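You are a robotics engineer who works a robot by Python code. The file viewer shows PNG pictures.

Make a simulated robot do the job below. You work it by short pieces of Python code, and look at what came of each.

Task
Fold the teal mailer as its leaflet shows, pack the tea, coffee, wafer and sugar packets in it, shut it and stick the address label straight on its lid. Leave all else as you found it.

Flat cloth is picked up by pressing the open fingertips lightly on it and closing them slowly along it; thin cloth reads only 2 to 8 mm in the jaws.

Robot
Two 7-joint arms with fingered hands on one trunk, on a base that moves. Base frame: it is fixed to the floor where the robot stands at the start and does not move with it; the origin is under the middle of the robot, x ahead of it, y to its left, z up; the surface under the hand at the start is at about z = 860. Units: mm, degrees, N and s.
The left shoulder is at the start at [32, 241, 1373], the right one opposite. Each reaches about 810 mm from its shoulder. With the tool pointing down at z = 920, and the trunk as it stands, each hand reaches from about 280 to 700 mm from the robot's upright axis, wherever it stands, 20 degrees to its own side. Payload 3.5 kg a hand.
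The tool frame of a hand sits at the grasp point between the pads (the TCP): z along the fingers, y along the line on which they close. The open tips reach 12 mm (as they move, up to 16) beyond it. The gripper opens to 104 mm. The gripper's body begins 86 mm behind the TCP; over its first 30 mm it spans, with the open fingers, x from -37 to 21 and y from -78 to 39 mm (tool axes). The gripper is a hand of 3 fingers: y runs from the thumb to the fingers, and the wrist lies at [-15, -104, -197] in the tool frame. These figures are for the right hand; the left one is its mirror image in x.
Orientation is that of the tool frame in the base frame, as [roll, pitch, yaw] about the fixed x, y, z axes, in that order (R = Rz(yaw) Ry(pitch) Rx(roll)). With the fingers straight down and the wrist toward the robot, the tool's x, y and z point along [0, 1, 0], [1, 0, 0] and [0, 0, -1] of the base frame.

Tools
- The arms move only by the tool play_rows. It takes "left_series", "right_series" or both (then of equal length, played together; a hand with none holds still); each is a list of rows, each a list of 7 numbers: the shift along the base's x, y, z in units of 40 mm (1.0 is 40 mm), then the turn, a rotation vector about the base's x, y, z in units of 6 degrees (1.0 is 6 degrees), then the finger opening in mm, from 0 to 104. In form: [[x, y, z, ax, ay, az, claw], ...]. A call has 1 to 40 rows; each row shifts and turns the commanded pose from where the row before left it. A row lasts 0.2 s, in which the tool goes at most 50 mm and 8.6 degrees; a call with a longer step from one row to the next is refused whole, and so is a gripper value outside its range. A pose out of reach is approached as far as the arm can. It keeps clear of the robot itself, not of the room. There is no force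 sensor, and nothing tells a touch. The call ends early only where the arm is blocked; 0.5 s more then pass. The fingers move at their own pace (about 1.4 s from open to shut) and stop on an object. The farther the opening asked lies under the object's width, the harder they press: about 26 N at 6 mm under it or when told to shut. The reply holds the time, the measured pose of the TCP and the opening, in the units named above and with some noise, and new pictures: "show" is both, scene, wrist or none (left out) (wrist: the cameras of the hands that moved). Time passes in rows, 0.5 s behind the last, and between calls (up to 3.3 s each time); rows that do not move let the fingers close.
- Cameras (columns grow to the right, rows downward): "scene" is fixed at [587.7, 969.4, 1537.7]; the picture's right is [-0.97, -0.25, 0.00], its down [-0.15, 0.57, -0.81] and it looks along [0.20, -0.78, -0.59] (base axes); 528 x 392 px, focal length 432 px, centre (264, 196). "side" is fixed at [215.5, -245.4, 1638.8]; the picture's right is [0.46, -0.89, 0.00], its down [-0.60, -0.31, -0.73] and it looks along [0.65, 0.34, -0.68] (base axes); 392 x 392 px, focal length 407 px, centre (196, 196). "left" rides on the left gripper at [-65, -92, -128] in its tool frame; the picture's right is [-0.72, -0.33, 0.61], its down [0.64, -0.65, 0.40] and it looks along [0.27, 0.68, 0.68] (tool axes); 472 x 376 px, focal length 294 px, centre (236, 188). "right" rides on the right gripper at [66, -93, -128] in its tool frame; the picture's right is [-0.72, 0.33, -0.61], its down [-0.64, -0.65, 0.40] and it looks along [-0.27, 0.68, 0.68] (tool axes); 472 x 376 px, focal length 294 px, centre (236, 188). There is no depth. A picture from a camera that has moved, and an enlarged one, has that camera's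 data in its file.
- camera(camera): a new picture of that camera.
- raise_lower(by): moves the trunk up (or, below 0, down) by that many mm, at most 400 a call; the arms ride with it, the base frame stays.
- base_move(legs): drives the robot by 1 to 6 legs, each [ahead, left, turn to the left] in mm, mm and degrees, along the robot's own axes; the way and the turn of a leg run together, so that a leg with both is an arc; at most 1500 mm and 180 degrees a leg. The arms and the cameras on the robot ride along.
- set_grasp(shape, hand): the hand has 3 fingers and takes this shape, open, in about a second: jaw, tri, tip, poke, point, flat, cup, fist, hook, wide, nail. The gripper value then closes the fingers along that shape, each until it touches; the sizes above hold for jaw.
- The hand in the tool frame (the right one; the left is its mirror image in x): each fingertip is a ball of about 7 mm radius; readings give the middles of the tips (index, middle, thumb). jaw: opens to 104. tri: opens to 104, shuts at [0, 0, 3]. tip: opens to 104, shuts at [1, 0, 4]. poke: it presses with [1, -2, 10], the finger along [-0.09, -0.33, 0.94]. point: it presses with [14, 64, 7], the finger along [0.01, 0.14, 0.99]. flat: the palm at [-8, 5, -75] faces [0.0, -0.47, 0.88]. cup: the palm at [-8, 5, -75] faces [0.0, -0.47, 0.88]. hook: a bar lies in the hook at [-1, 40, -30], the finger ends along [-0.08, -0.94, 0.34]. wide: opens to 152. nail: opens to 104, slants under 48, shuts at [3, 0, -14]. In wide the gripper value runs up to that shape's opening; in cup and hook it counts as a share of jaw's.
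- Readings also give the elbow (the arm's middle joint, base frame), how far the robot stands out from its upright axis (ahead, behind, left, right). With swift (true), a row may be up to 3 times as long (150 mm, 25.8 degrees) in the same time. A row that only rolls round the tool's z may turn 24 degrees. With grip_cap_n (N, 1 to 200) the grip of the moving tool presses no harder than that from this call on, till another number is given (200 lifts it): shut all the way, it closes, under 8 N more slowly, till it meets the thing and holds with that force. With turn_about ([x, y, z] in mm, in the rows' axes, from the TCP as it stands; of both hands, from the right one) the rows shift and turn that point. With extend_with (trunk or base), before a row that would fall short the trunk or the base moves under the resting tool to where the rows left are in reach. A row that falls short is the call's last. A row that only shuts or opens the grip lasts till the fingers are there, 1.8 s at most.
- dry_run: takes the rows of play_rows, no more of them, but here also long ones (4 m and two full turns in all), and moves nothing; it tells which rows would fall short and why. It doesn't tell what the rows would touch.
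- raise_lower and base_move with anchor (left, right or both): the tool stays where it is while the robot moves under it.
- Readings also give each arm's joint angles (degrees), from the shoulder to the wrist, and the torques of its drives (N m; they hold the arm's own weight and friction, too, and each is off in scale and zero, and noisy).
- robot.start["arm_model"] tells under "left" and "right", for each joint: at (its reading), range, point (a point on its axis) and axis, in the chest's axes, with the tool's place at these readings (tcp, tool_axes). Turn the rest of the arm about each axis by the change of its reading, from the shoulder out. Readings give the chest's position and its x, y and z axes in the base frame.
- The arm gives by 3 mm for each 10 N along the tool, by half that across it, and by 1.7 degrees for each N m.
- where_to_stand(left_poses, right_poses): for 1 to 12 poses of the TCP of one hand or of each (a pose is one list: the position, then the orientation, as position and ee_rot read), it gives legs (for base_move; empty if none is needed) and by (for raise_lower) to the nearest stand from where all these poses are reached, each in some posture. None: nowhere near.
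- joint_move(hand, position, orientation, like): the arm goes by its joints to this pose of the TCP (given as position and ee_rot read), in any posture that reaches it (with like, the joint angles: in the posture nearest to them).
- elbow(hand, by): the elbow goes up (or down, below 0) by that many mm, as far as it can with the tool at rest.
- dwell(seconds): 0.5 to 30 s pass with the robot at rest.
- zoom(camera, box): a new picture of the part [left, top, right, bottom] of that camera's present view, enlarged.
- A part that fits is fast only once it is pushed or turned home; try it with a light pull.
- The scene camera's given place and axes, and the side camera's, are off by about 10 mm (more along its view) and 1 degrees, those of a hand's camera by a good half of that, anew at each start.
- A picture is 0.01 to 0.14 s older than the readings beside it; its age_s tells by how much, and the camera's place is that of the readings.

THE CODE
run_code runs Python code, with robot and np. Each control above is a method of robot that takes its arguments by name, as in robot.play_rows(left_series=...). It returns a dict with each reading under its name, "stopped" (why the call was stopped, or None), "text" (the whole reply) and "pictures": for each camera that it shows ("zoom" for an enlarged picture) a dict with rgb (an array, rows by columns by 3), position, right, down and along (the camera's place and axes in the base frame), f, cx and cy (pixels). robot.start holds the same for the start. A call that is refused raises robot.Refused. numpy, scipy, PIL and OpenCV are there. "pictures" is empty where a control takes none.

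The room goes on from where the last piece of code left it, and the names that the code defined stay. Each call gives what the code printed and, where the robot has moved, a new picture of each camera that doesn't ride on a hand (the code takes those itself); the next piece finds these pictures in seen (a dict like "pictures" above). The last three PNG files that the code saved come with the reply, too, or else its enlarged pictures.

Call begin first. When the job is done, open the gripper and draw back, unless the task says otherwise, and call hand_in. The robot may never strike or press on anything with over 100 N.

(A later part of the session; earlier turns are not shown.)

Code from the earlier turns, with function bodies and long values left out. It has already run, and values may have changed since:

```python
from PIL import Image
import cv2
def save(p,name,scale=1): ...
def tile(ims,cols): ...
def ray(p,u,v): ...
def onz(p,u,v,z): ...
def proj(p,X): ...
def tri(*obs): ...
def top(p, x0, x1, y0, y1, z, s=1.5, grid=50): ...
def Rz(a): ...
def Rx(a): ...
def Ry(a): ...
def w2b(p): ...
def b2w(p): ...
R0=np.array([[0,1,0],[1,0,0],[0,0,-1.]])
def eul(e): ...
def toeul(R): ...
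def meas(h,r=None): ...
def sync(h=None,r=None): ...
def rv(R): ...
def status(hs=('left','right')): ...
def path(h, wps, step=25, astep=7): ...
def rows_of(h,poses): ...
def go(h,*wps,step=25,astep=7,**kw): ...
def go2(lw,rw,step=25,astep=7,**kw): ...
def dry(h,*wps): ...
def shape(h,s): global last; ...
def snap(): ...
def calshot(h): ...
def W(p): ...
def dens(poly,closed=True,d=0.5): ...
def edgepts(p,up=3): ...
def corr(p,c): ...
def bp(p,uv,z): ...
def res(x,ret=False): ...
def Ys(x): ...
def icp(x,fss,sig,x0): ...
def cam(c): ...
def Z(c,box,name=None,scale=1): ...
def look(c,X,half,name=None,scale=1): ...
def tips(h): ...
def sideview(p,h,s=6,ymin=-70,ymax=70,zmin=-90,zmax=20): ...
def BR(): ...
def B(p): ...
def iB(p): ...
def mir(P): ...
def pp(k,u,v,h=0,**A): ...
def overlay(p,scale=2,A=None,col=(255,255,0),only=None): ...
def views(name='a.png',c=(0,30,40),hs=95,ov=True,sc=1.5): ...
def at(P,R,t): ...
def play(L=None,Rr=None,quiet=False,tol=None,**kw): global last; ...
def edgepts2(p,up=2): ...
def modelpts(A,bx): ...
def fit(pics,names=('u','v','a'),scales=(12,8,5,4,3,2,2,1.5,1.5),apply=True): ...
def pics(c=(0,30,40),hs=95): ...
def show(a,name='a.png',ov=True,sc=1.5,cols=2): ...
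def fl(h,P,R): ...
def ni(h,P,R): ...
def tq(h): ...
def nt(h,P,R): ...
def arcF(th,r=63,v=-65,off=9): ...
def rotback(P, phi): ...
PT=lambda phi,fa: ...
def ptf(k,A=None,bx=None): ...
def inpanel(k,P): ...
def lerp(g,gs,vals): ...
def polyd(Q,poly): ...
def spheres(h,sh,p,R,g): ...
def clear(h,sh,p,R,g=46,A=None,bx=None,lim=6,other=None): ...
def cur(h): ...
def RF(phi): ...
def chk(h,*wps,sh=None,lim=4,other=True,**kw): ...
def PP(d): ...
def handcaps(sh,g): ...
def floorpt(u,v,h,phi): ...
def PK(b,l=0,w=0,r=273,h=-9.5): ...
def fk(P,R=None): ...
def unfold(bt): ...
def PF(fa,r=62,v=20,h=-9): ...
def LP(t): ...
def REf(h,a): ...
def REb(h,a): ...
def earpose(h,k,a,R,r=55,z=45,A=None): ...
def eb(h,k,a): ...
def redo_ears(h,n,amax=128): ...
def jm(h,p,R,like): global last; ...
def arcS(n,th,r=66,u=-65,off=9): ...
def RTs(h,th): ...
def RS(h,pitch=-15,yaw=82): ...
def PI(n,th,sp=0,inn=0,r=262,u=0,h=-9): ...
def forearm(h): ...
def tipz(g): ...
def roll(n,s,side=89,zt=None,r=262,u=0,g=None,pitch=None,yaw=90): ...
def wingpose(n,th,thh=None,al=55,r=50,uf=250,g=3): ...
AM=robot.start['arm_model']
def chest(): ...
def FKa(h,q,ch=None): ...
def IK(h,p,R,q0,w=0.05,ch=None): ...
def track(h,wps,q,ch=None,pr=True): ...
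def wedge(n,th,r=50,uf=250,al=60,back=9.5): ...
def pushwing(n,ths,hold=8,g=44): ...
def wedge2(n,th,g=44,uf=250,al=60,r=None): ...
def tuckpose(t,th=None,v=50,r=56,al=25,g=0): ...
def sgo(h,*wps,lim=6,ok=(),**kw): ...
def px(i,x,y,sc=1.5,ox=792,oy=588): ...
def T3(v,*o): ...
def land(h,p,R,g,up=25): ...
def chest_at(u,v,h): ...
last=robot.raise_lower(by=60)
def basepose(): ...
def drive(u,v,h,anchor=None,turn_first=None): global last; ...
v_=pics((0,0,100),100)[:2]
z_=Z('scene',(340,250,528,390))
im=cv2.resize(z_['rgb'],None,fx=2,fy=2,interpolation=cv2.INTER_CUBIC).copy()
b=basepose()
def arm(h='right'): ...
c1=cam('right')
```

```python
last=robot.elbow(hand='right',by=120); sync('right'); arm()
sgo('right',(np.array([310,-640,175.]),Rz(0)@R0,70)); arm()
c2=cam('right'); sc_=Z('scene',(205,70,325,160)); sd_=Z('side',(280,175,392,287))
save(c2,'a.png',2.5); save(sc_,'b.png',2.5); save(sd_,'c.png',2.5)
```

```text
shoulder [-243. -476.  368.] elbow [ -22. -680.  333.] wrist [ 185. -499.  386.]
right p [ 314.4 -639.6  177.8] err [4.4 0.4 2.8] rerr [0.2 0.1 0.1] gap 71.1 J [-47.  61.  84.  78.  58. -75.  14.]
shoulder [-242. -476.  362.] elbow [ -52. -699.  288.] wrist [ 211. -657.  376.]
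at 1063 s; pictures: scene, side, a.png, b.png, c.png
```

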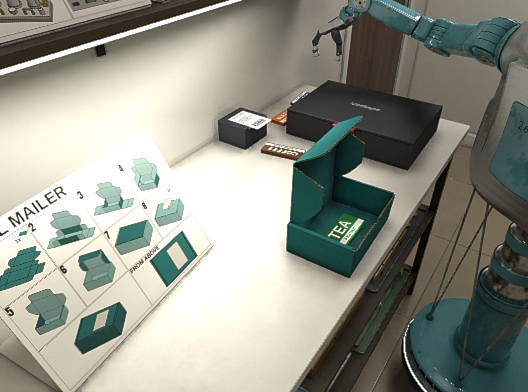

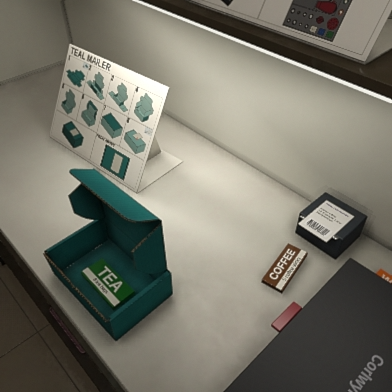

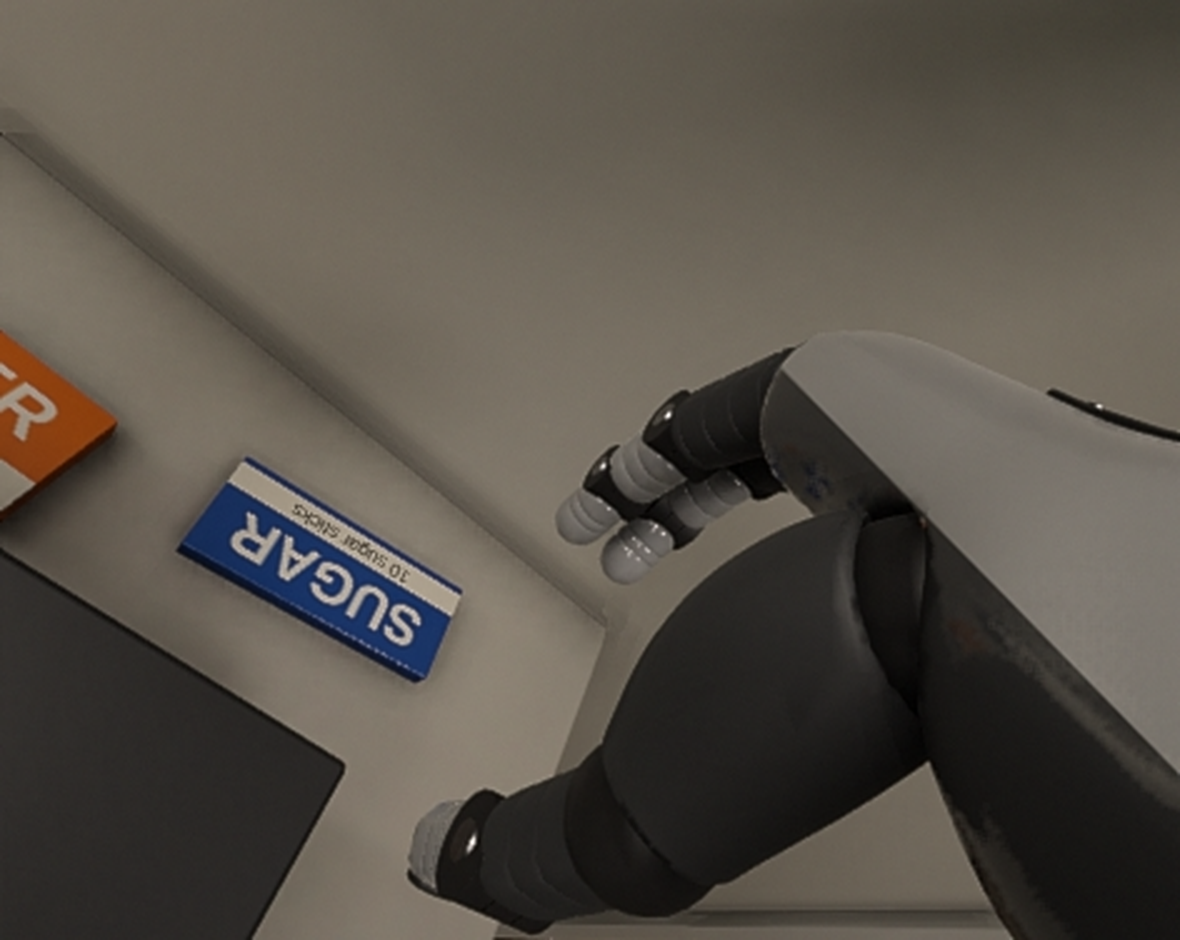

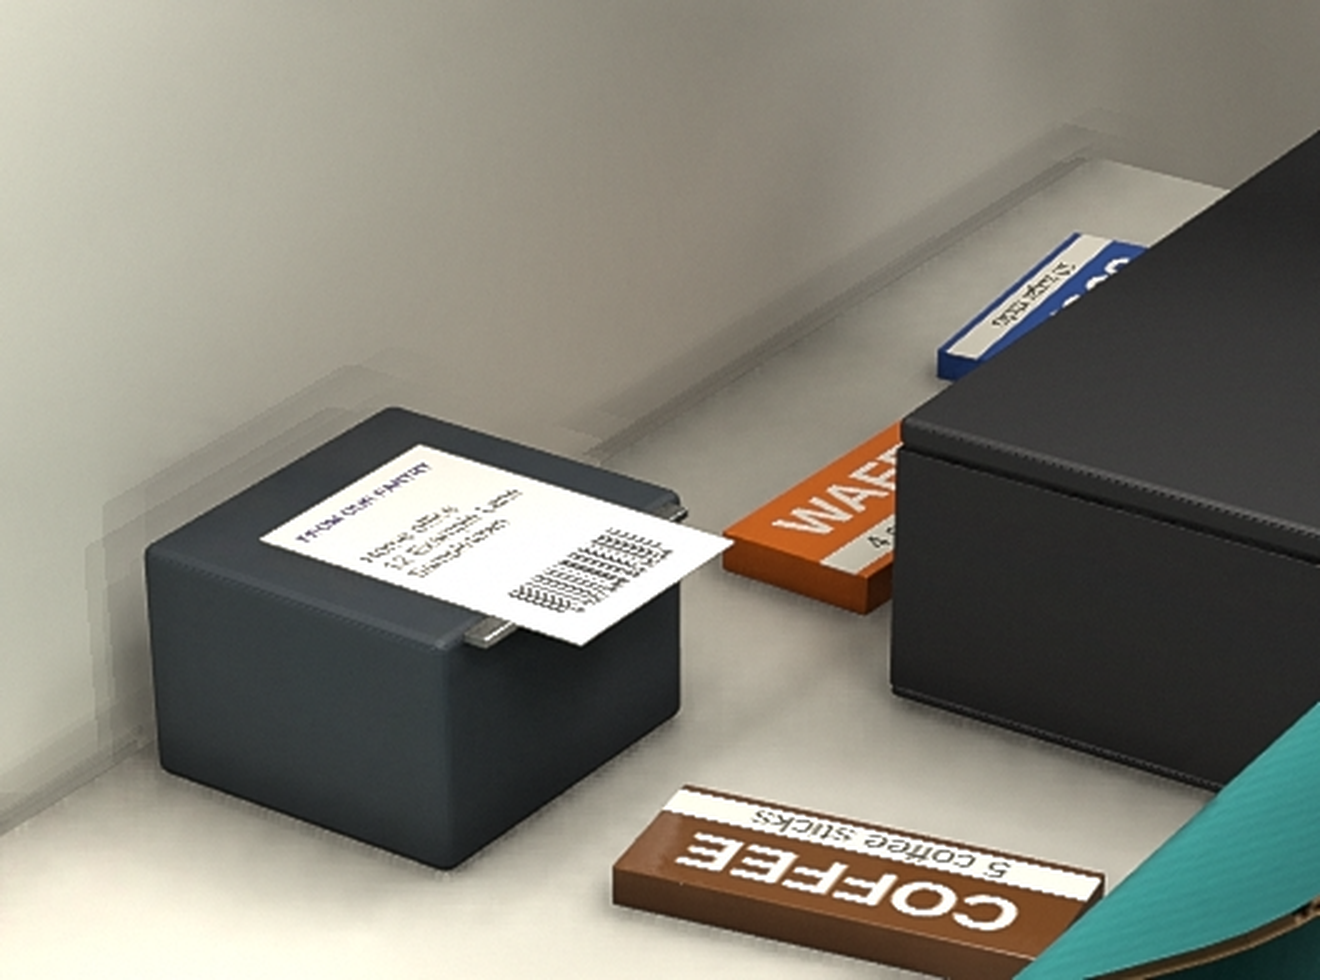

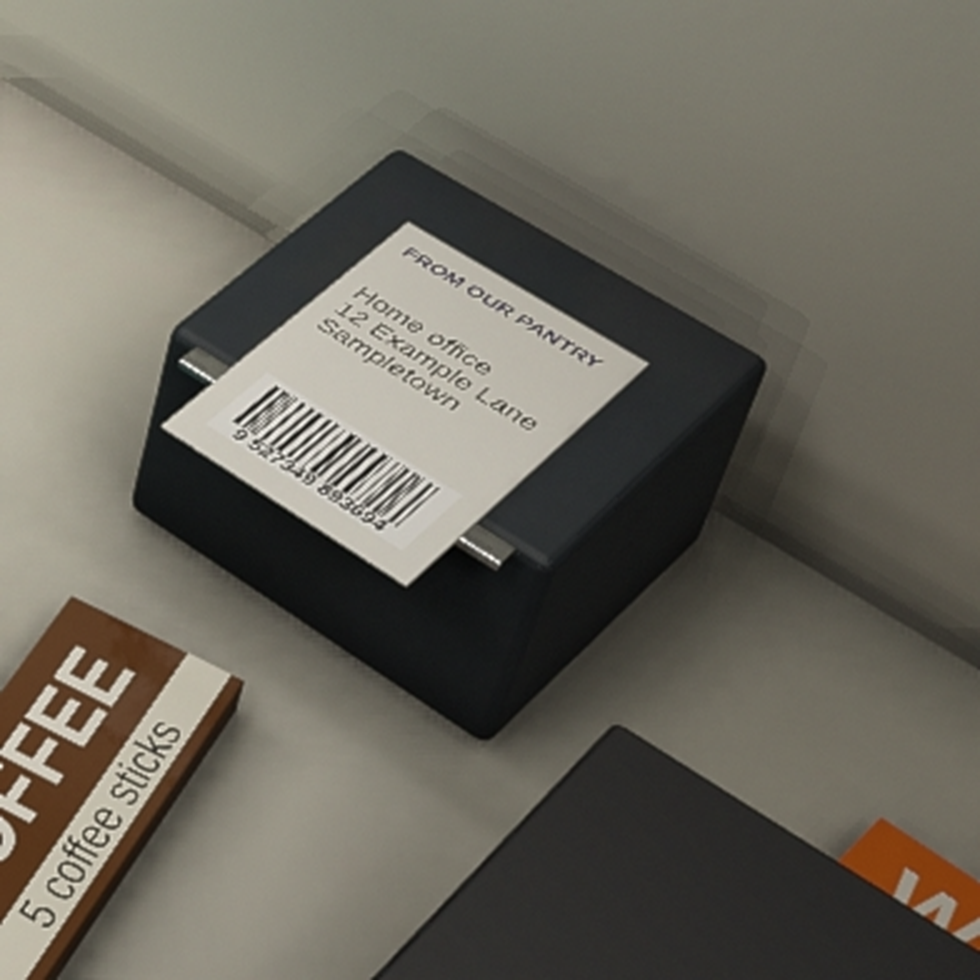

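```python
def q_(p,x,y,s=2.5): return (p,(x+0.5)/s-0.5,(y+0.5)/s-0.5)
def T_(*o): 
    X,e=tri(*[q_(*a) for a in o]); return np.r_[X,e].round(1)
def O_(p,x,y,zz): return onz(*q_(p,x,y),zz).round(1)
print('wafer BL',T_((c1,233,455),(sc_,724,535),(sd_,882,819)))
print('wafer FL',T_((c1,133,549),(sc_,867,577)))
print('wafer BR',T_((c1,441,620),(c2,117,422)))
for n,x,y in (('BL',233,455),('FL',133,549),('BR',441,620),('FR',386,715)): print(n,O_(c1,x,y,13))
print('sugar BL',T_((c1,522,633),(c2,246,457),(sc_,938,349)))
print('sugar FL',T_((c1,495,722),(c2,182,542)))
print('sugar BR',T_((c2,463,590),(sc_,1074,233)))
for n,x,y in (('BL',246,457),('FL',182,542),('BR',463,590),('FR',428,675)): print(n,O_(c2,x,y,12.5))
print('case BL',T_((sc_,903,423),(sd_,617,724)),O_(sc_,892,692,0))
print('case BR',T_((c1,703,935),(c2,345,768)),[O_(c2,345,768,zz) for zz in (94,100)])
print('case edge',[O_(c1,0,480,zz) for zz in (94,100)],[O_(c2,0,548,zz) for zz in (94,100)])
print('wall',O_(c1,180,245,0),O_(c1,640,625,0),O_(c2,10,140,0),O_(c2,606,627,0),O_(sd_,10,82,0),O_(sd_,975,668,0))
LB=[T_((sc_,260,539),(sd_,407,222)),T_((sc_,419,445),(sd_,650,363),(c1,98,134)),T_((sc_,735,542),(sd_,407,586)),T_((sc_,581,645),(sd_,162,427))]
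print('label',*LB,sep='\n')
print('disp top',T_((sc_,145,552),(sd_,398,150)),T_((sc_,392,406),(sd_,767,366),(c1,192,153)),T_((sc_,445,646),(sd_,172,332)),T_((sc_,680,497),(sd_,548,567)))
print('bar',T_((sc_,487,640),(sd_,180,358)),T_((sc_,687,512),(sd_,499,563)))
print('disp foot',O_(sc_,447,870,0),O_(sc_,680,710,0),O_(sc_,162,770,0),O_(sd_,487,740,0),O_(sd_,134,503,0))
```

```text
wafer BL [ 375.6 -389.    14.3    1.4]
wafer FL [ 318.4 -387.9   15.6    0.4]
wafer BR [ 374.9 -506.5   15.7    0.4]
BL [ 376.6 -387.7   13. ]
FL [ 319.  -387.8   13. ]
BR [ 376.  -507.3   13. ]
FR [ 324.2 -508.2   13. ]
sugar BL [ 398.6 -548.2   13.6    0.4]
sugar FL [ 351.3 -554.9   15.8    1.2]
sugar BR [ 414.8 -660.8   13.7    0.5]
BL [ 399.7 -548.1   12.5]
FL [ 354.  -554.5   12.5]
BR [ 416.1 -661.1   12.5]
FR [ 371.1 -667.4   12.5]
case BL [ 282.3 -348.6   93.1    1.3] [ 286.2 -354.1    0. ]
case BR [ 294.3 -634.2   94.6    0.1] [array([ 294.7, -634.4,   94. ]), array([ 292.8, -632.7,  100. ])]
case edge [array([ 282.5, -360.1,   94. ]), array([ 280.4, -361.6,  100. ])] [array([ 291.5, -530.9,   94. ]), array([ 289.7, -532.1,  100. ])]
wall [ 455.9 -298.     0. ] [ 464.5 -621.9    0. ] [ 456.3 -385.5    0. ] [ 464.4 -748.9    0. ] [446.7 -40.9   0. ] [ 455.6 -377.     0. ]
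label
[ 407.3 -204.    77.2    0.7]
[ 409.3 -279.9   77.5    1.2]
[ 295.8 -283.4   76.6    0.9]
[ 293.8 -207.    76.2    0.8]
disp top [ 433.4 -183.    74.2    0.9] [ 435.5 -299.8   75.4    1.4] [ 325.2 -186.1   75.2    0.7] [ 329.9 -302.8   74.     1.2]
bar [ 317.3 -194.4   76.3    1.2] [ 320.8 -294.    75.     1.1]
disp foot [ 329.6 -189.4    0. ] [ 332.1 -306.9   -0. ] [ 435.6 -186.3    0. ] [ 334.1 -302.     0. ] [ 330.9 -184.     0. ]
at 1063 s; pictures: none, as the robot has not moved
```

```python
sync('right')
Rc_=Rz(102.3)@R0; pc=np.array([221.5,-240,12.5])+Rc_@[1,0,0]
sgo('right',(np.array([270,-450,180.]),Rz(30)@R0,70)); arm()
sgo('right',(np.array([225,-270,160.]),Rz(80)@R0,70),(pc+[0,0,100],Rc_,70)); arm()
sync('right')
sgo('right',(pc+[0,0,45],Rc_,70)); arm()
co=[look('scene',pc,30),look('side',pc,45),cam('right')]
show(co,'a.png',ov=False)
```

```text
right p [ 266.1 -450.2  179.1] err [-3.9 -0.2 -0.9] rerr [-0.4 -0.1 -0. ] gap 71.1 J [-43.  67.  69.  97.  67. -72.  14.]
shoulder [-244. -477.  364.] elbow [ -29. -679.  295.] wrist [ 182. -515.  376.]
right p [ 217.5 -240.3  111.8] err [-3.  -0.1 -0.7] rerr [ 0.2 -0.2  0.1] gap 71.2 J [-64. 108.  49.  66. 142. -55. -71.]
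shoulder [-242. -477.  366.] elbow [  57. -523.  386.] wrist [ 256. -341.  310.]
right p [ 221.4 -239.4   56.5] err [ 0.9  0.8 -1. ] rerr [ 0.3 -0.3  0. ] gap 71.2 J [-68. 115.  35.  60. 164. -48. -86.]
shoulder [-242. -477.  366.] elbow [  60. -490.  383.] wrist [ 259. -339.  255.]
at 1069 s; pictures: scene, side, a.png
```

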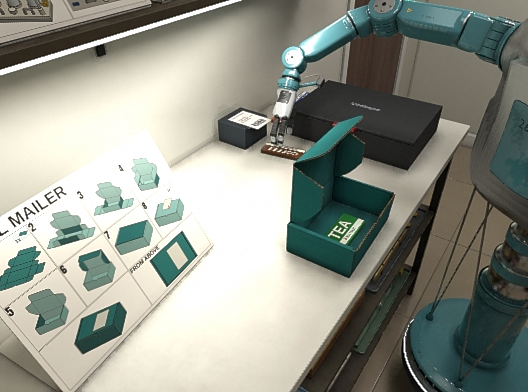

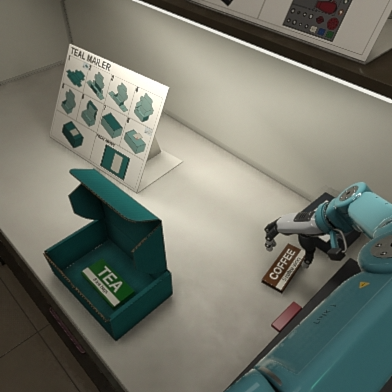

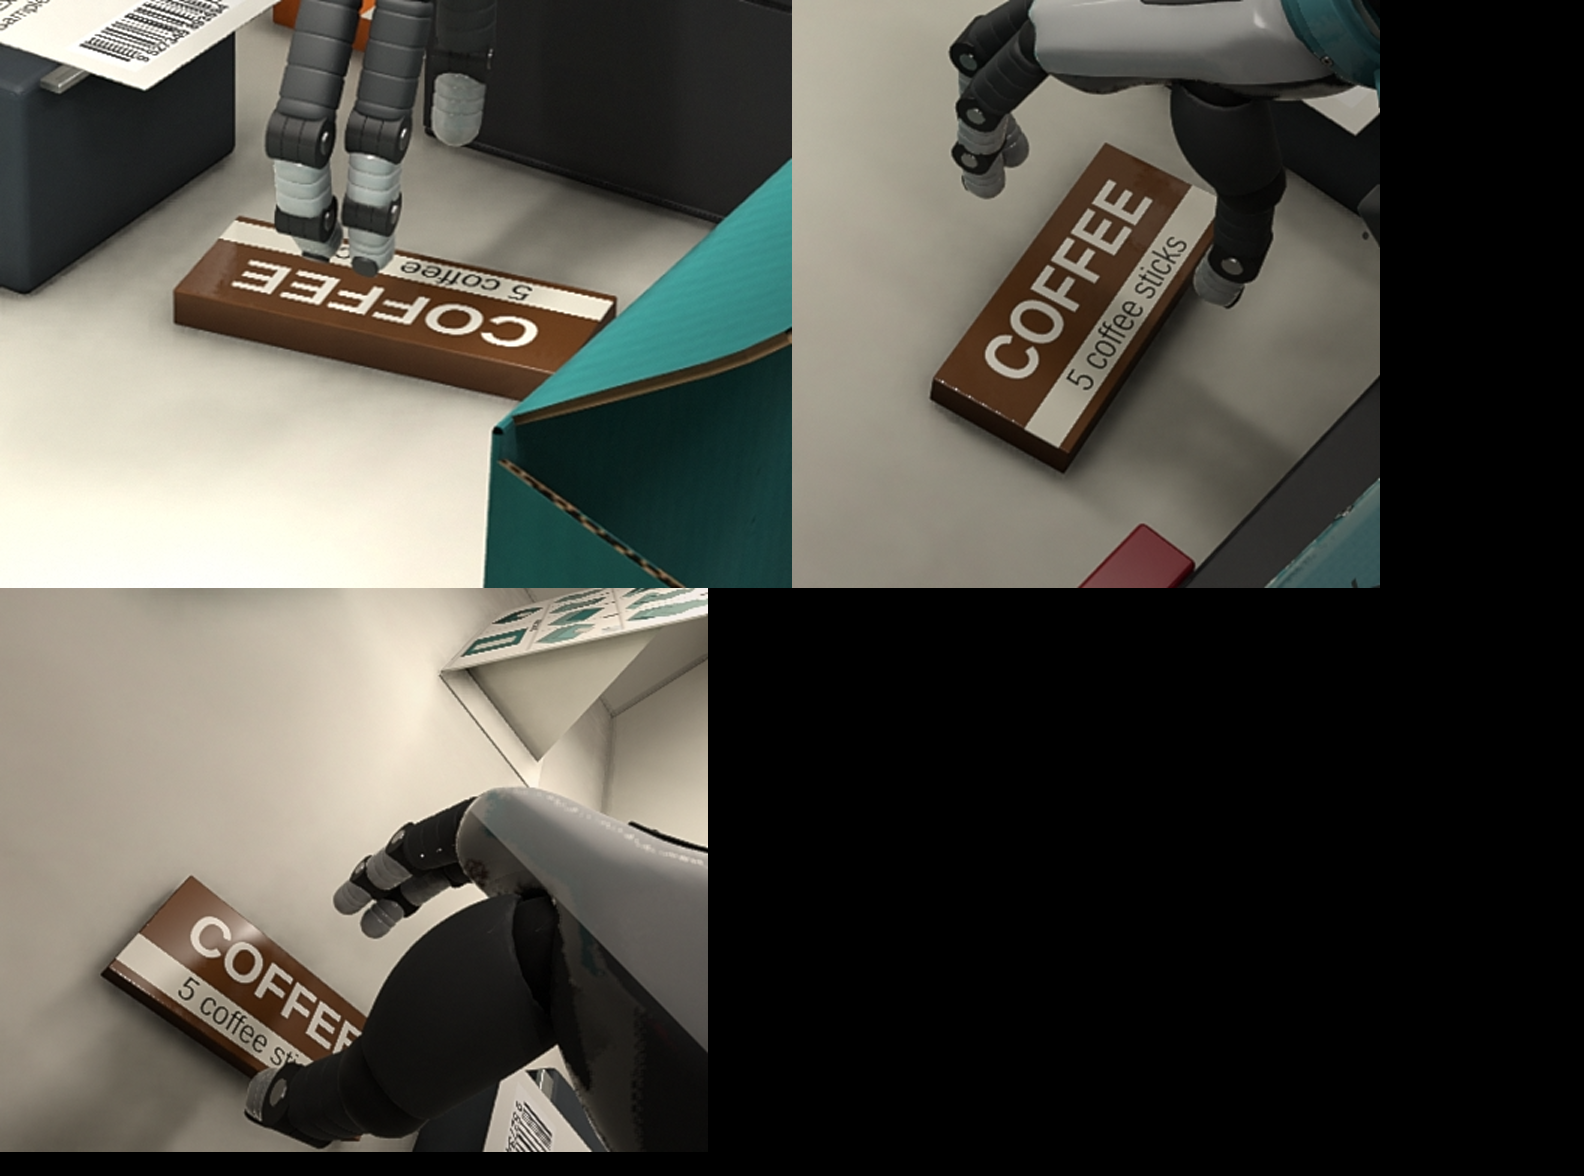

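```python
last=robot.elbow(hand='right',by=-90); sync('right'); arm(); status(['right'])
land('right',pc,Rc_,70,up=20); arm(); print(tips('right'))
co=[look('scene',pc,30),look('side',pc,45),cam('right')]
show(co,'a.png',ov=False)
```

```text
shoulder [-242. -477.  366.] elbow [  60. -490.  382.] wrist [ 259. -340.  255.]
right p [ 221.3 -239.2   56.7] err [0. 0. 0.] rerr [0. 0. 0.] gap 71.2 J [-68. 115.  35.  60. 164. -48. -86.]
Traceback (most recent call last):
  File "code149", line 2, in <module>
    land('right',pc,Rc_,70,up=20); arm(); print(tips('right'))
    ~~~~^^^^^^^^^^^^^^^^^^^^^^^^^
  File "code135", line 2, in land
    sgo(h,(p+[0,0,up],R,g),ok=('table',),quiet=True); sync(h)
    ~~~^^^^^^^^^^^^^^^^^^^^^^^^^^^^^^^^^^^^^^^^^^^^^
  File "code131", line 3, in sgo
    if not t.startswith('every row'): raise RuntimeError(t)
                                      ^^^^^^^^^^^^^^^^^^^^^
RuntimeError: right hand would fall short: row 1 (row 1: joint 1, 5 at its end (1 is at the shoulder); short by 21.0 mm and 0.0 degrees; another posture of the arm reaches the last pose; with extend_with the robot looks for a place from which the rows are in reach)
right fingertips at the last pose, as now bent (base frame): [[820.0, -122.0, 891.0], [837.0, -125.0, 891.0], [812.0, -207.0, 892.0]]
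at 1070 s; pictures: scene, side
```

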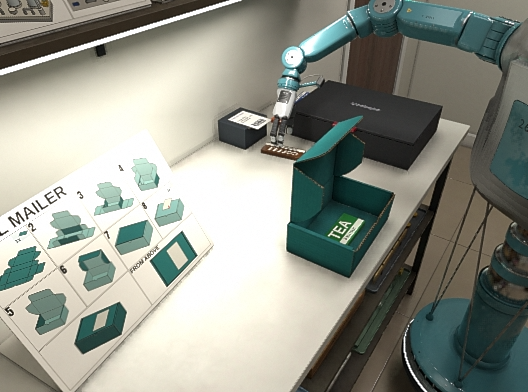

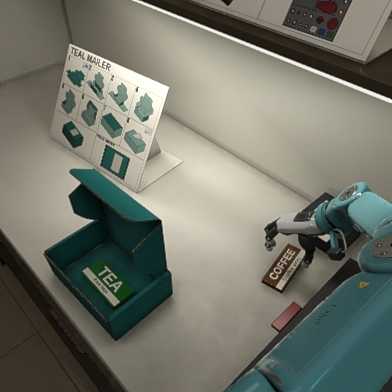

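```python
def postures(h,p,R,n=40,seed=0,ch=None):
    rng=np.random.default_rng(seed); rg=np.array(AM[h]['range']); out=[]
    for i in range(n):
        q,e=IK(h,p,R,rng.uniform(rg[:,0],rg[:,1]),w=0.01,ch=ch)
        if e<1 and not any(np.abs(q-o).max()<20 for o in out): out.append(q)
    out.sort(key=lambda q:q[0])
    for q in out: print(q.round(0),'margin',np.minimum(q-rg[:,0],rg[:,1]-q).min().round(0),'elbow',FKa(h,q,ch)[2][3].round(0))
    return out
print('grasp'); postures('right',pc,Rc_)
print('hover'); postures('right',pc+[0,0,140],Rc_);
```

```text
grasp
[ 38.  54. -12.  55.  85. -75. -68.] margin 40.0 elbow [  25. -495.  224.]
[ 39.  39.  17.  55.  57. -90. -73.] margin 25.0 elbow [   2. -451.  188.]
[  42.   33.   28.   55. -136.   95.  102.] margin 20.0 elbow [  -7. -427.  182.]
[ 56.  66. -59.  55. -63.  59. 108.] margin 53.0 elbow [  48. -509.  283.]
[ 68.  68. -81.  55. -50.  54. 105.] margin 53.0 elbow [  53. -506.  305.]
[ 82.  16. 103.  55. 129.  93.  60.] margin 22.0 elbow [  -9. -300.  288.]
[  95.   65. -127.   55.  -21.   48.   92.] margin 20.0 elbow [  60. -485.  344.]
[ 95.  22. 127.  55. 102.  79.  53.] margin 20.0 elbow [  12. -313.  341.]
[  95.   22.  128.   55.  -79.  -79. -127.] margin 19.0 elbow [  12. -314.  342.]
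hover
[-49. 110.  35.  66. 146. -57. -70.] margin 17.0 elbow [  54. -520.  414.]
[-47. 112.  29.  66. -29.  56. 107.] margin 19.0 elbow [  53. -516.  422.]
[ -42.  137.  -18.   66. -149.  -56. -106.] margin 10.0 elbow [  31. -429.  488.]
[-40. 127.  -3.  66.   7.  53.  87.] margin 20.0 elbow [  42. -470.  472.]
[  47.   55.   -0.   66. -104.   95.  125.] margin 20.0 elbow [  39. -486.  253.]
[ 49.  61. -12.  66.  86. -88. -54.] margin 27.0 elbow [  45. -505.  273.]
[ 71.  74. -58.  66. -69.  72. 123.] margin 43.0 elbow [  55. -531.  334.]
[ 73.  74. -61.  66. 112. -72. -57.] margin 43.0 elbow [  55. -532.  337.]
[ 97.  76. -94.  66. -57.  66. 120.] margin 49.0 elbow [  56. -533.  365.]
[107.  14. 108.  66. 104.  95.  58.] margin 20.0 elbow [ -11. -285.  408.]
[120.  21. 127.  66.  81.  80.  58.] margin 20.0 elbow [   1. -321.  459.]
[ 120.   73. -127.   66.  -44.   60.  114.] margin 20.0 elbow [  56. -528.  394.]
[ 120.   21.  128.   66. -100.  -79. -122.] margin 19.0 elbow [   1. -323.  461.]
at 1070 s; pictures: none, as the robot has not moved
```

```python
ph=np.array([170,-290,190.]); Rh=Rz(80)@R0
sgo('right',(pc+[0,0,140],Rc_,70),(ph,Rh,70)); arm()
qa=np.array(last['right_joint angles']); qb,e=IK('right',ph,Rh,[70,74,-55,80,105,-75,-45]); print(qb,e)
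for t in np.linspace(0,1,9):
    p,R,pts=FKa('right',qa+(qb-qa)*t); print(p.round(0),pts[3].round(0),pts[5].round(0))
```

```text
right p [ 170.1 -290.7  192.3] err [ 0.1 -0.7  2.3] rerr [-0.2 -0.1 -0.1] gap 71.2 J [ -4.  76.  30. 100.  89. -75. -17.]
shoulder [-243. -476.  362.] elbow [  19. -614.  298.] wrist [ 166. -395.  390.]
[ 68.4  96.6 -60.3  99.6 105.4 -56.1 -20.2] 0.08220470849556141
[ 169. -290.  192.] [  19. -614.  298.] [ 166. -395.  390.]
[ 160. -269.  196.] [  26. -604.  310.] [ 161. -374.  393.]
[ 153. -255.  198.] [  31. -598.  323.] [ 157. -359.  396.]
[ 150. -247.  201.] [  34. -596.  336.] [ 154. -351.  399.]
[ 150. -247.  202.] [  34. -597.  349.] [ 153. -349.  401.]
[ 153. -251.  202.] [  33. -601.  361.] [ 155. -353.  401.]
[ 158. -261.  200.] [  29. -609.  370.] [ 158. -362.  400.]
[ 164. -274.  196.] [  23. -619.  377.] [ 162. -377.  395.]
[ 170. -290.  190.] [  16. -631.  379.] [ 167. -395.  387.]
at 1072 s; pictures: scene, side
```

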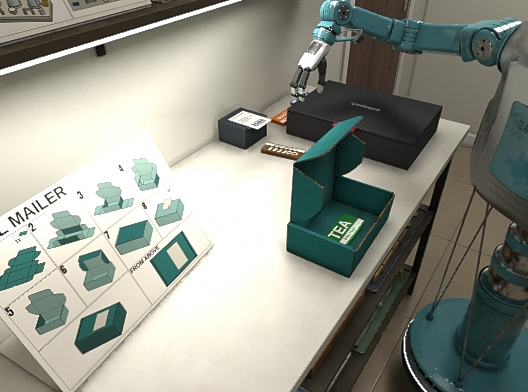

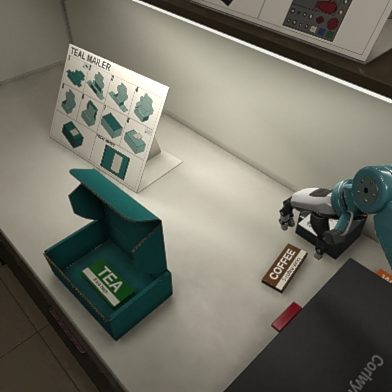

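```python
jm('right',ph,Rh,qb); arm()
sgo('right',(pc+[0,0,110],Rc_,70)); arm(); sync('right')
land('right',pc,Rc_,70,up=25); arm(); print(tips('right'))
co=[look('scene',pc,30),look('side',pc,45),cam('right')]
show(co,'a.png',ov=False)
```

```text
right p [ 169.  -290.2  189.3] err [-1.  -0.2 -0.7] rerr [-0.  -0.1  0.1] gap 71.2 J [ 61.  98. -53. 100. 107. -55. -20.]
shoulder [-243. -474.  357.] elbow [  15. -631.  381.] wrist [ 166. -395.  387.]
right p [ 221.  -240.   124.8] err [0.5 0.2 2.3] rerr [0.  0.4 0.1] gap 71.2 J [ 64.  72. -51.  65. 109. -72. -58.]
shoulder [-243. -474.  357.] elbow [  52. -527.  312.] wrist [ 259. -338.  321.]
right p [ 219.  -241.6   13.1] err [-1.6 -1.3  0.6] rerr [ 0.2 -0.1  0. ] gap 71.2 J [ 51.  67. -50.  58. 113. -61. -69.]
shoulder [-243. -474.  357.] elbow [  45. -516.  271.] wrist [ 255. -341.  210.]
[[ 205.5 -202.1    9.1]
 [ 220.8 -198.2    9.4]
 [ 228.4 -282.9   10. ]]
at 1080 s; pictures: scene, side, a.png
```

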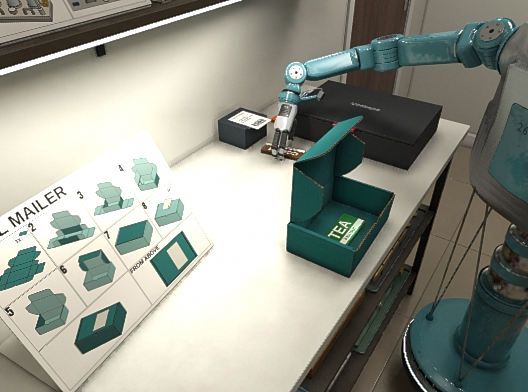

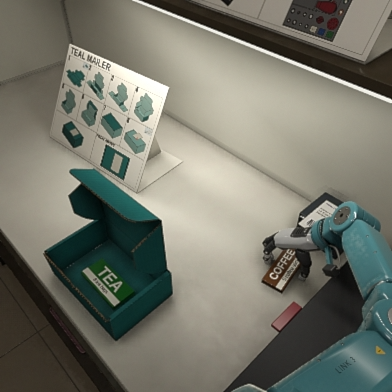

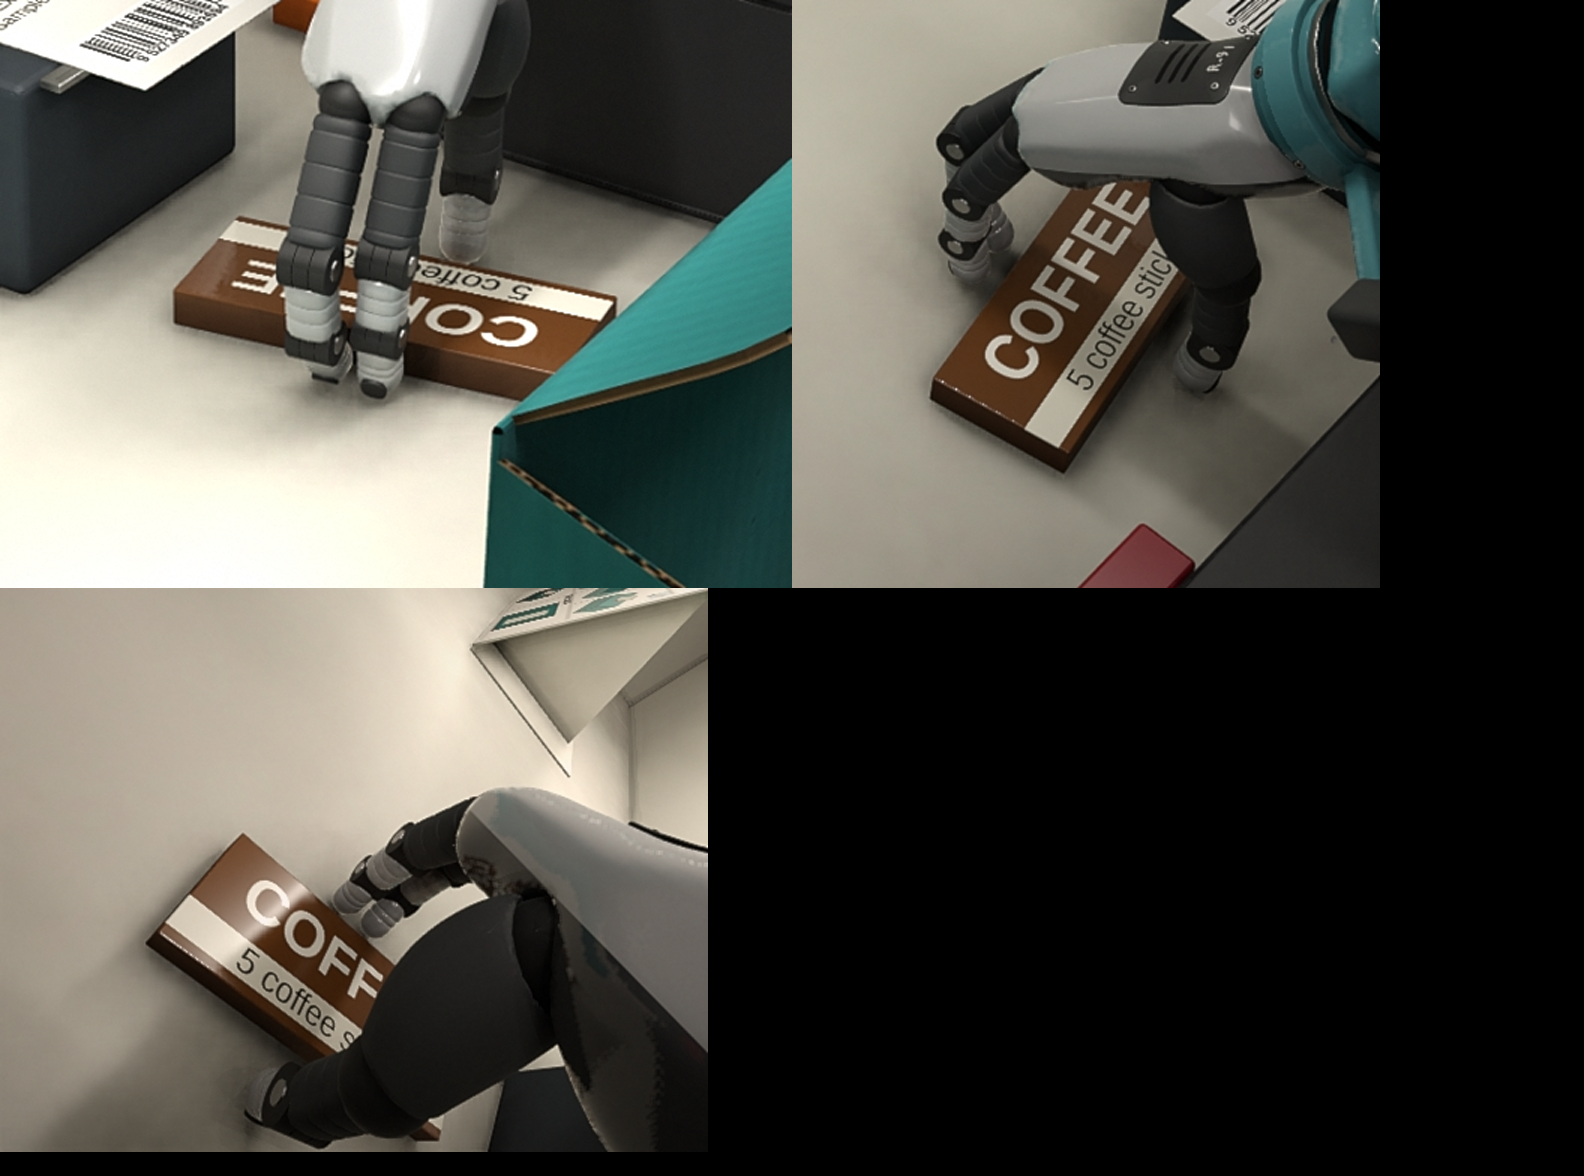

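```python
p1=pc+[0.5,0.8,-1.0]
go('right',(p1,Rc_,70),(p1,Rc_,43,1),(p1,Rc_,43,2),grip_cap_n=11); zg=meas('right')[0][2]
go('right',(p1+[0,0,15],Rc_,43),(p1+[-35,-5,45],Rc_,43),step=8)
co=[look('scene',pc+[-30,0,40],30),look('side',pc+[-30,0,40],45),cam('right')]
show(co,'a.png',ov=False)
```

```text
right p [ 218.9 -241.1   11.6] err [-2.1 -1.7  0.1] rerr [0.2 0.  0. ] gap 45.7 J [ 51.  66. -50.  57. 113. -61. -70.]
right p [ 186.8 -244.6   56.2] err [ 0.8 -0.2 -0.3] rerr [ 0.  -0.1 -0.1] gap 45.1 J [ 52.  77. -54.  76. 114. -57. -58.]
at 1083 s; pictures: scene, side, a.png
```

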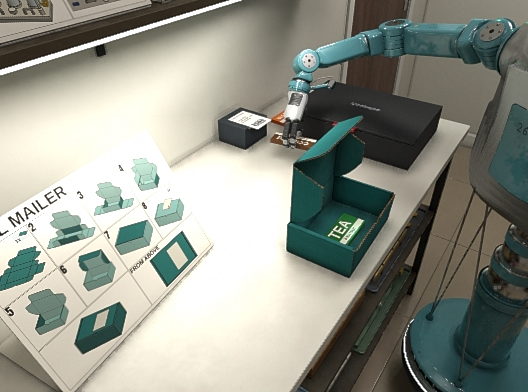

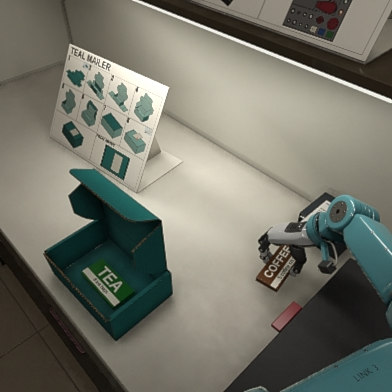

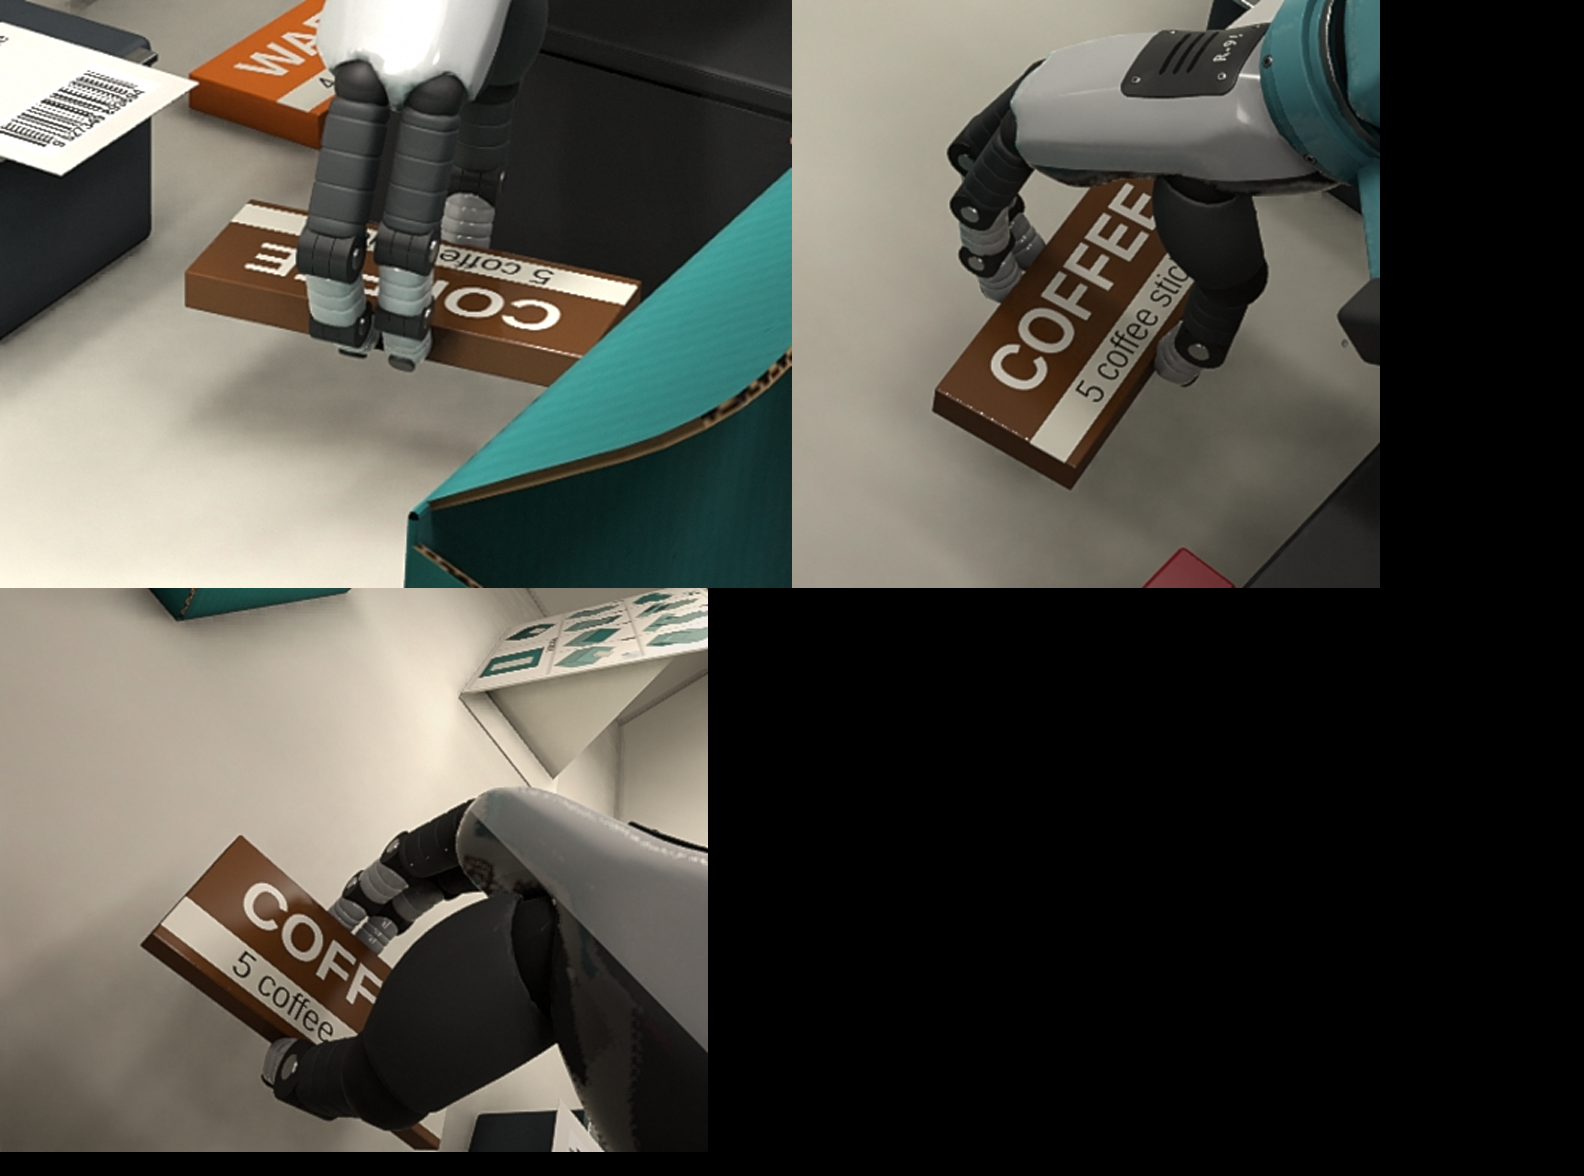

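```python
gg=36
sgo('right',(np.array([186,-245,130.]),Rc_,gg),(np.array([200,-215,170.]),Rz(70)@R0,gg),step=18)
def toF():
    drive(-597,-403,0); drive(-597,-70,0)
toF(); arm(); status(['right'])
v_=pics((0,0,60),80); fit(v_[:2],('u','v','a','back','lid','tuck')); show(v_,'a.png')
```

```text
right p [ 199.9 -214.2  169. ] err [-0.1  0.8 -1. ] rerr [ 0.1 -0.4  0.1] gap 45.3 J [ 63.  80. -50.  91.  86. -59.  -3.]
base [-599.1 -404.8   -0.1] stopped None L [-217.5  -64.9  250.4] R [ -90.  -890.2  169.2]
base [-598.   -70.1   -0.3] stopped None L [-212.4  267.   250.3] R [ -92.  -560.2  168.7]
shoulder [-541. -311.  364.] elbow [-470. -604.  338.] wrist [-192. -593.  366.]
right p [ -92.  -560.2  168.7] err [0. 0. 0.] rerr [0. 0. 0.] gap 44.8 J [ 63.  80. -50.  91.  86. -59.  -3.]
fit {'u': -101.1, 'v': -5.4, 'a': 3.8, 'back': 90.2, 'lid': 0.4, 'tuck': 57.1} [(715, 1547), (464, 814)]
at 1093 s; pictures: scene, side, a.png
```

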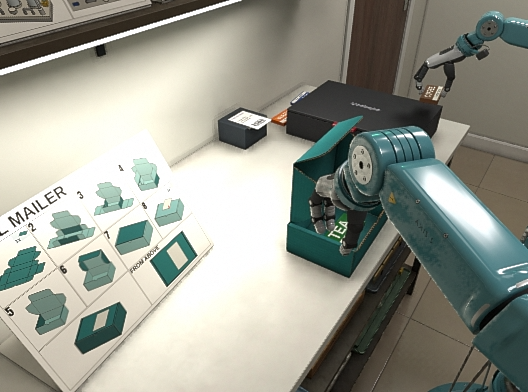

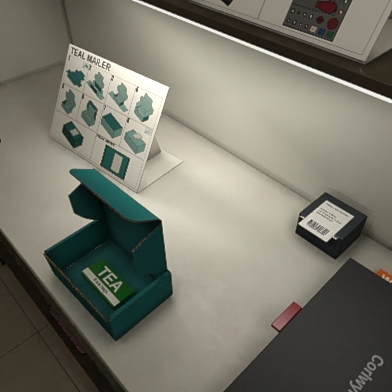

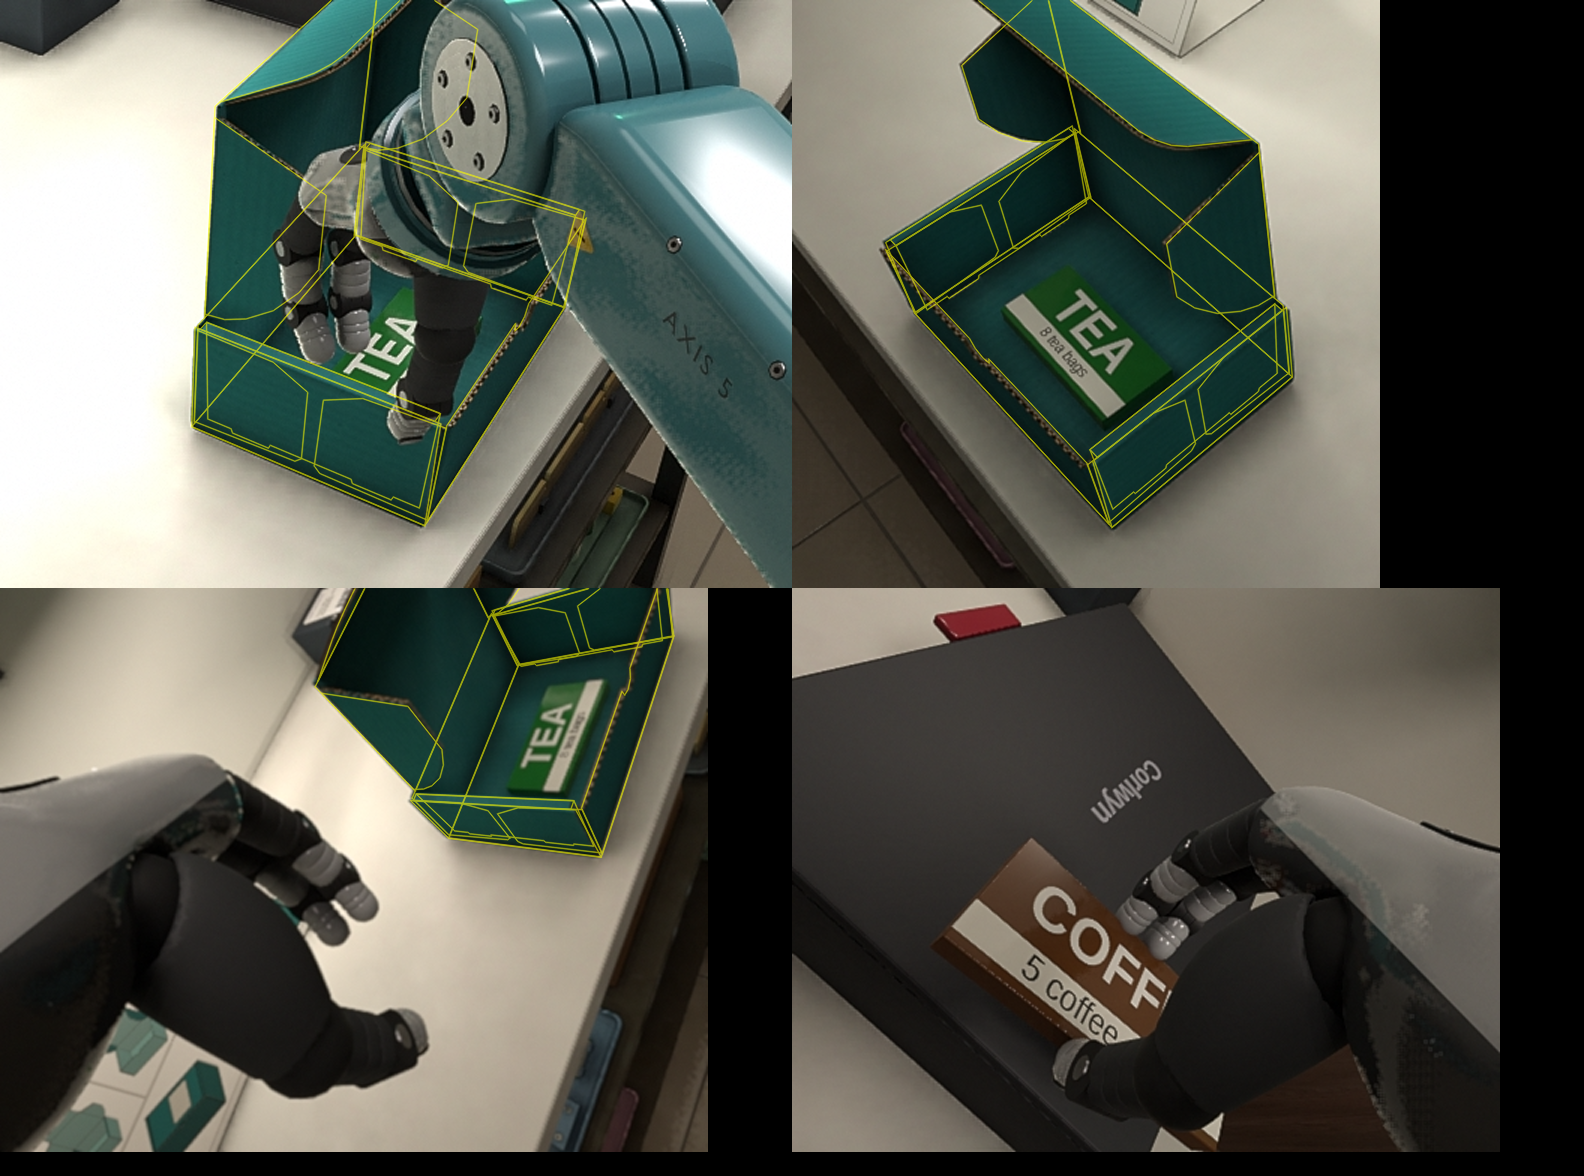

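```python
Rb=BR()@R0
def carry_in(gg,zt):
    sgo('right',(np.array([-110,-300,160.]),Rb,gg),(B([-72,-190,118]),Rb,gg),(B([-72,0,114]),Rb,gg),(B([-18,0,110]),Rb,gg),(B([-6,0,zt+35]),Rb,gg),step=18,ok=('table',))
    sync('right'); go('right',(B([-5,0,zt+8]),Rb,gg),step=8)
carry_in(gg,27.6)
v_=pics((0,0,40),60); show(v_,'a.png',ov=False)
```

```text
right p [-108.7   -8.8   62.1] err [-1.6 -3.  -0.5] rerr [-0.2 -0.  -0. ] gap 44.8 J [ 72.   4. -82.  92.  29. -90.  79.]
right p [-104.8   -2.9   36.8] err [1.3 2.8 1.2] rerr [-0.2 -0.  -0. ] gap 44.8 J [ 71.   3. -85.  88.  28. -86.  80.]
at 1103 s; pictures: scene, side, a.png
```

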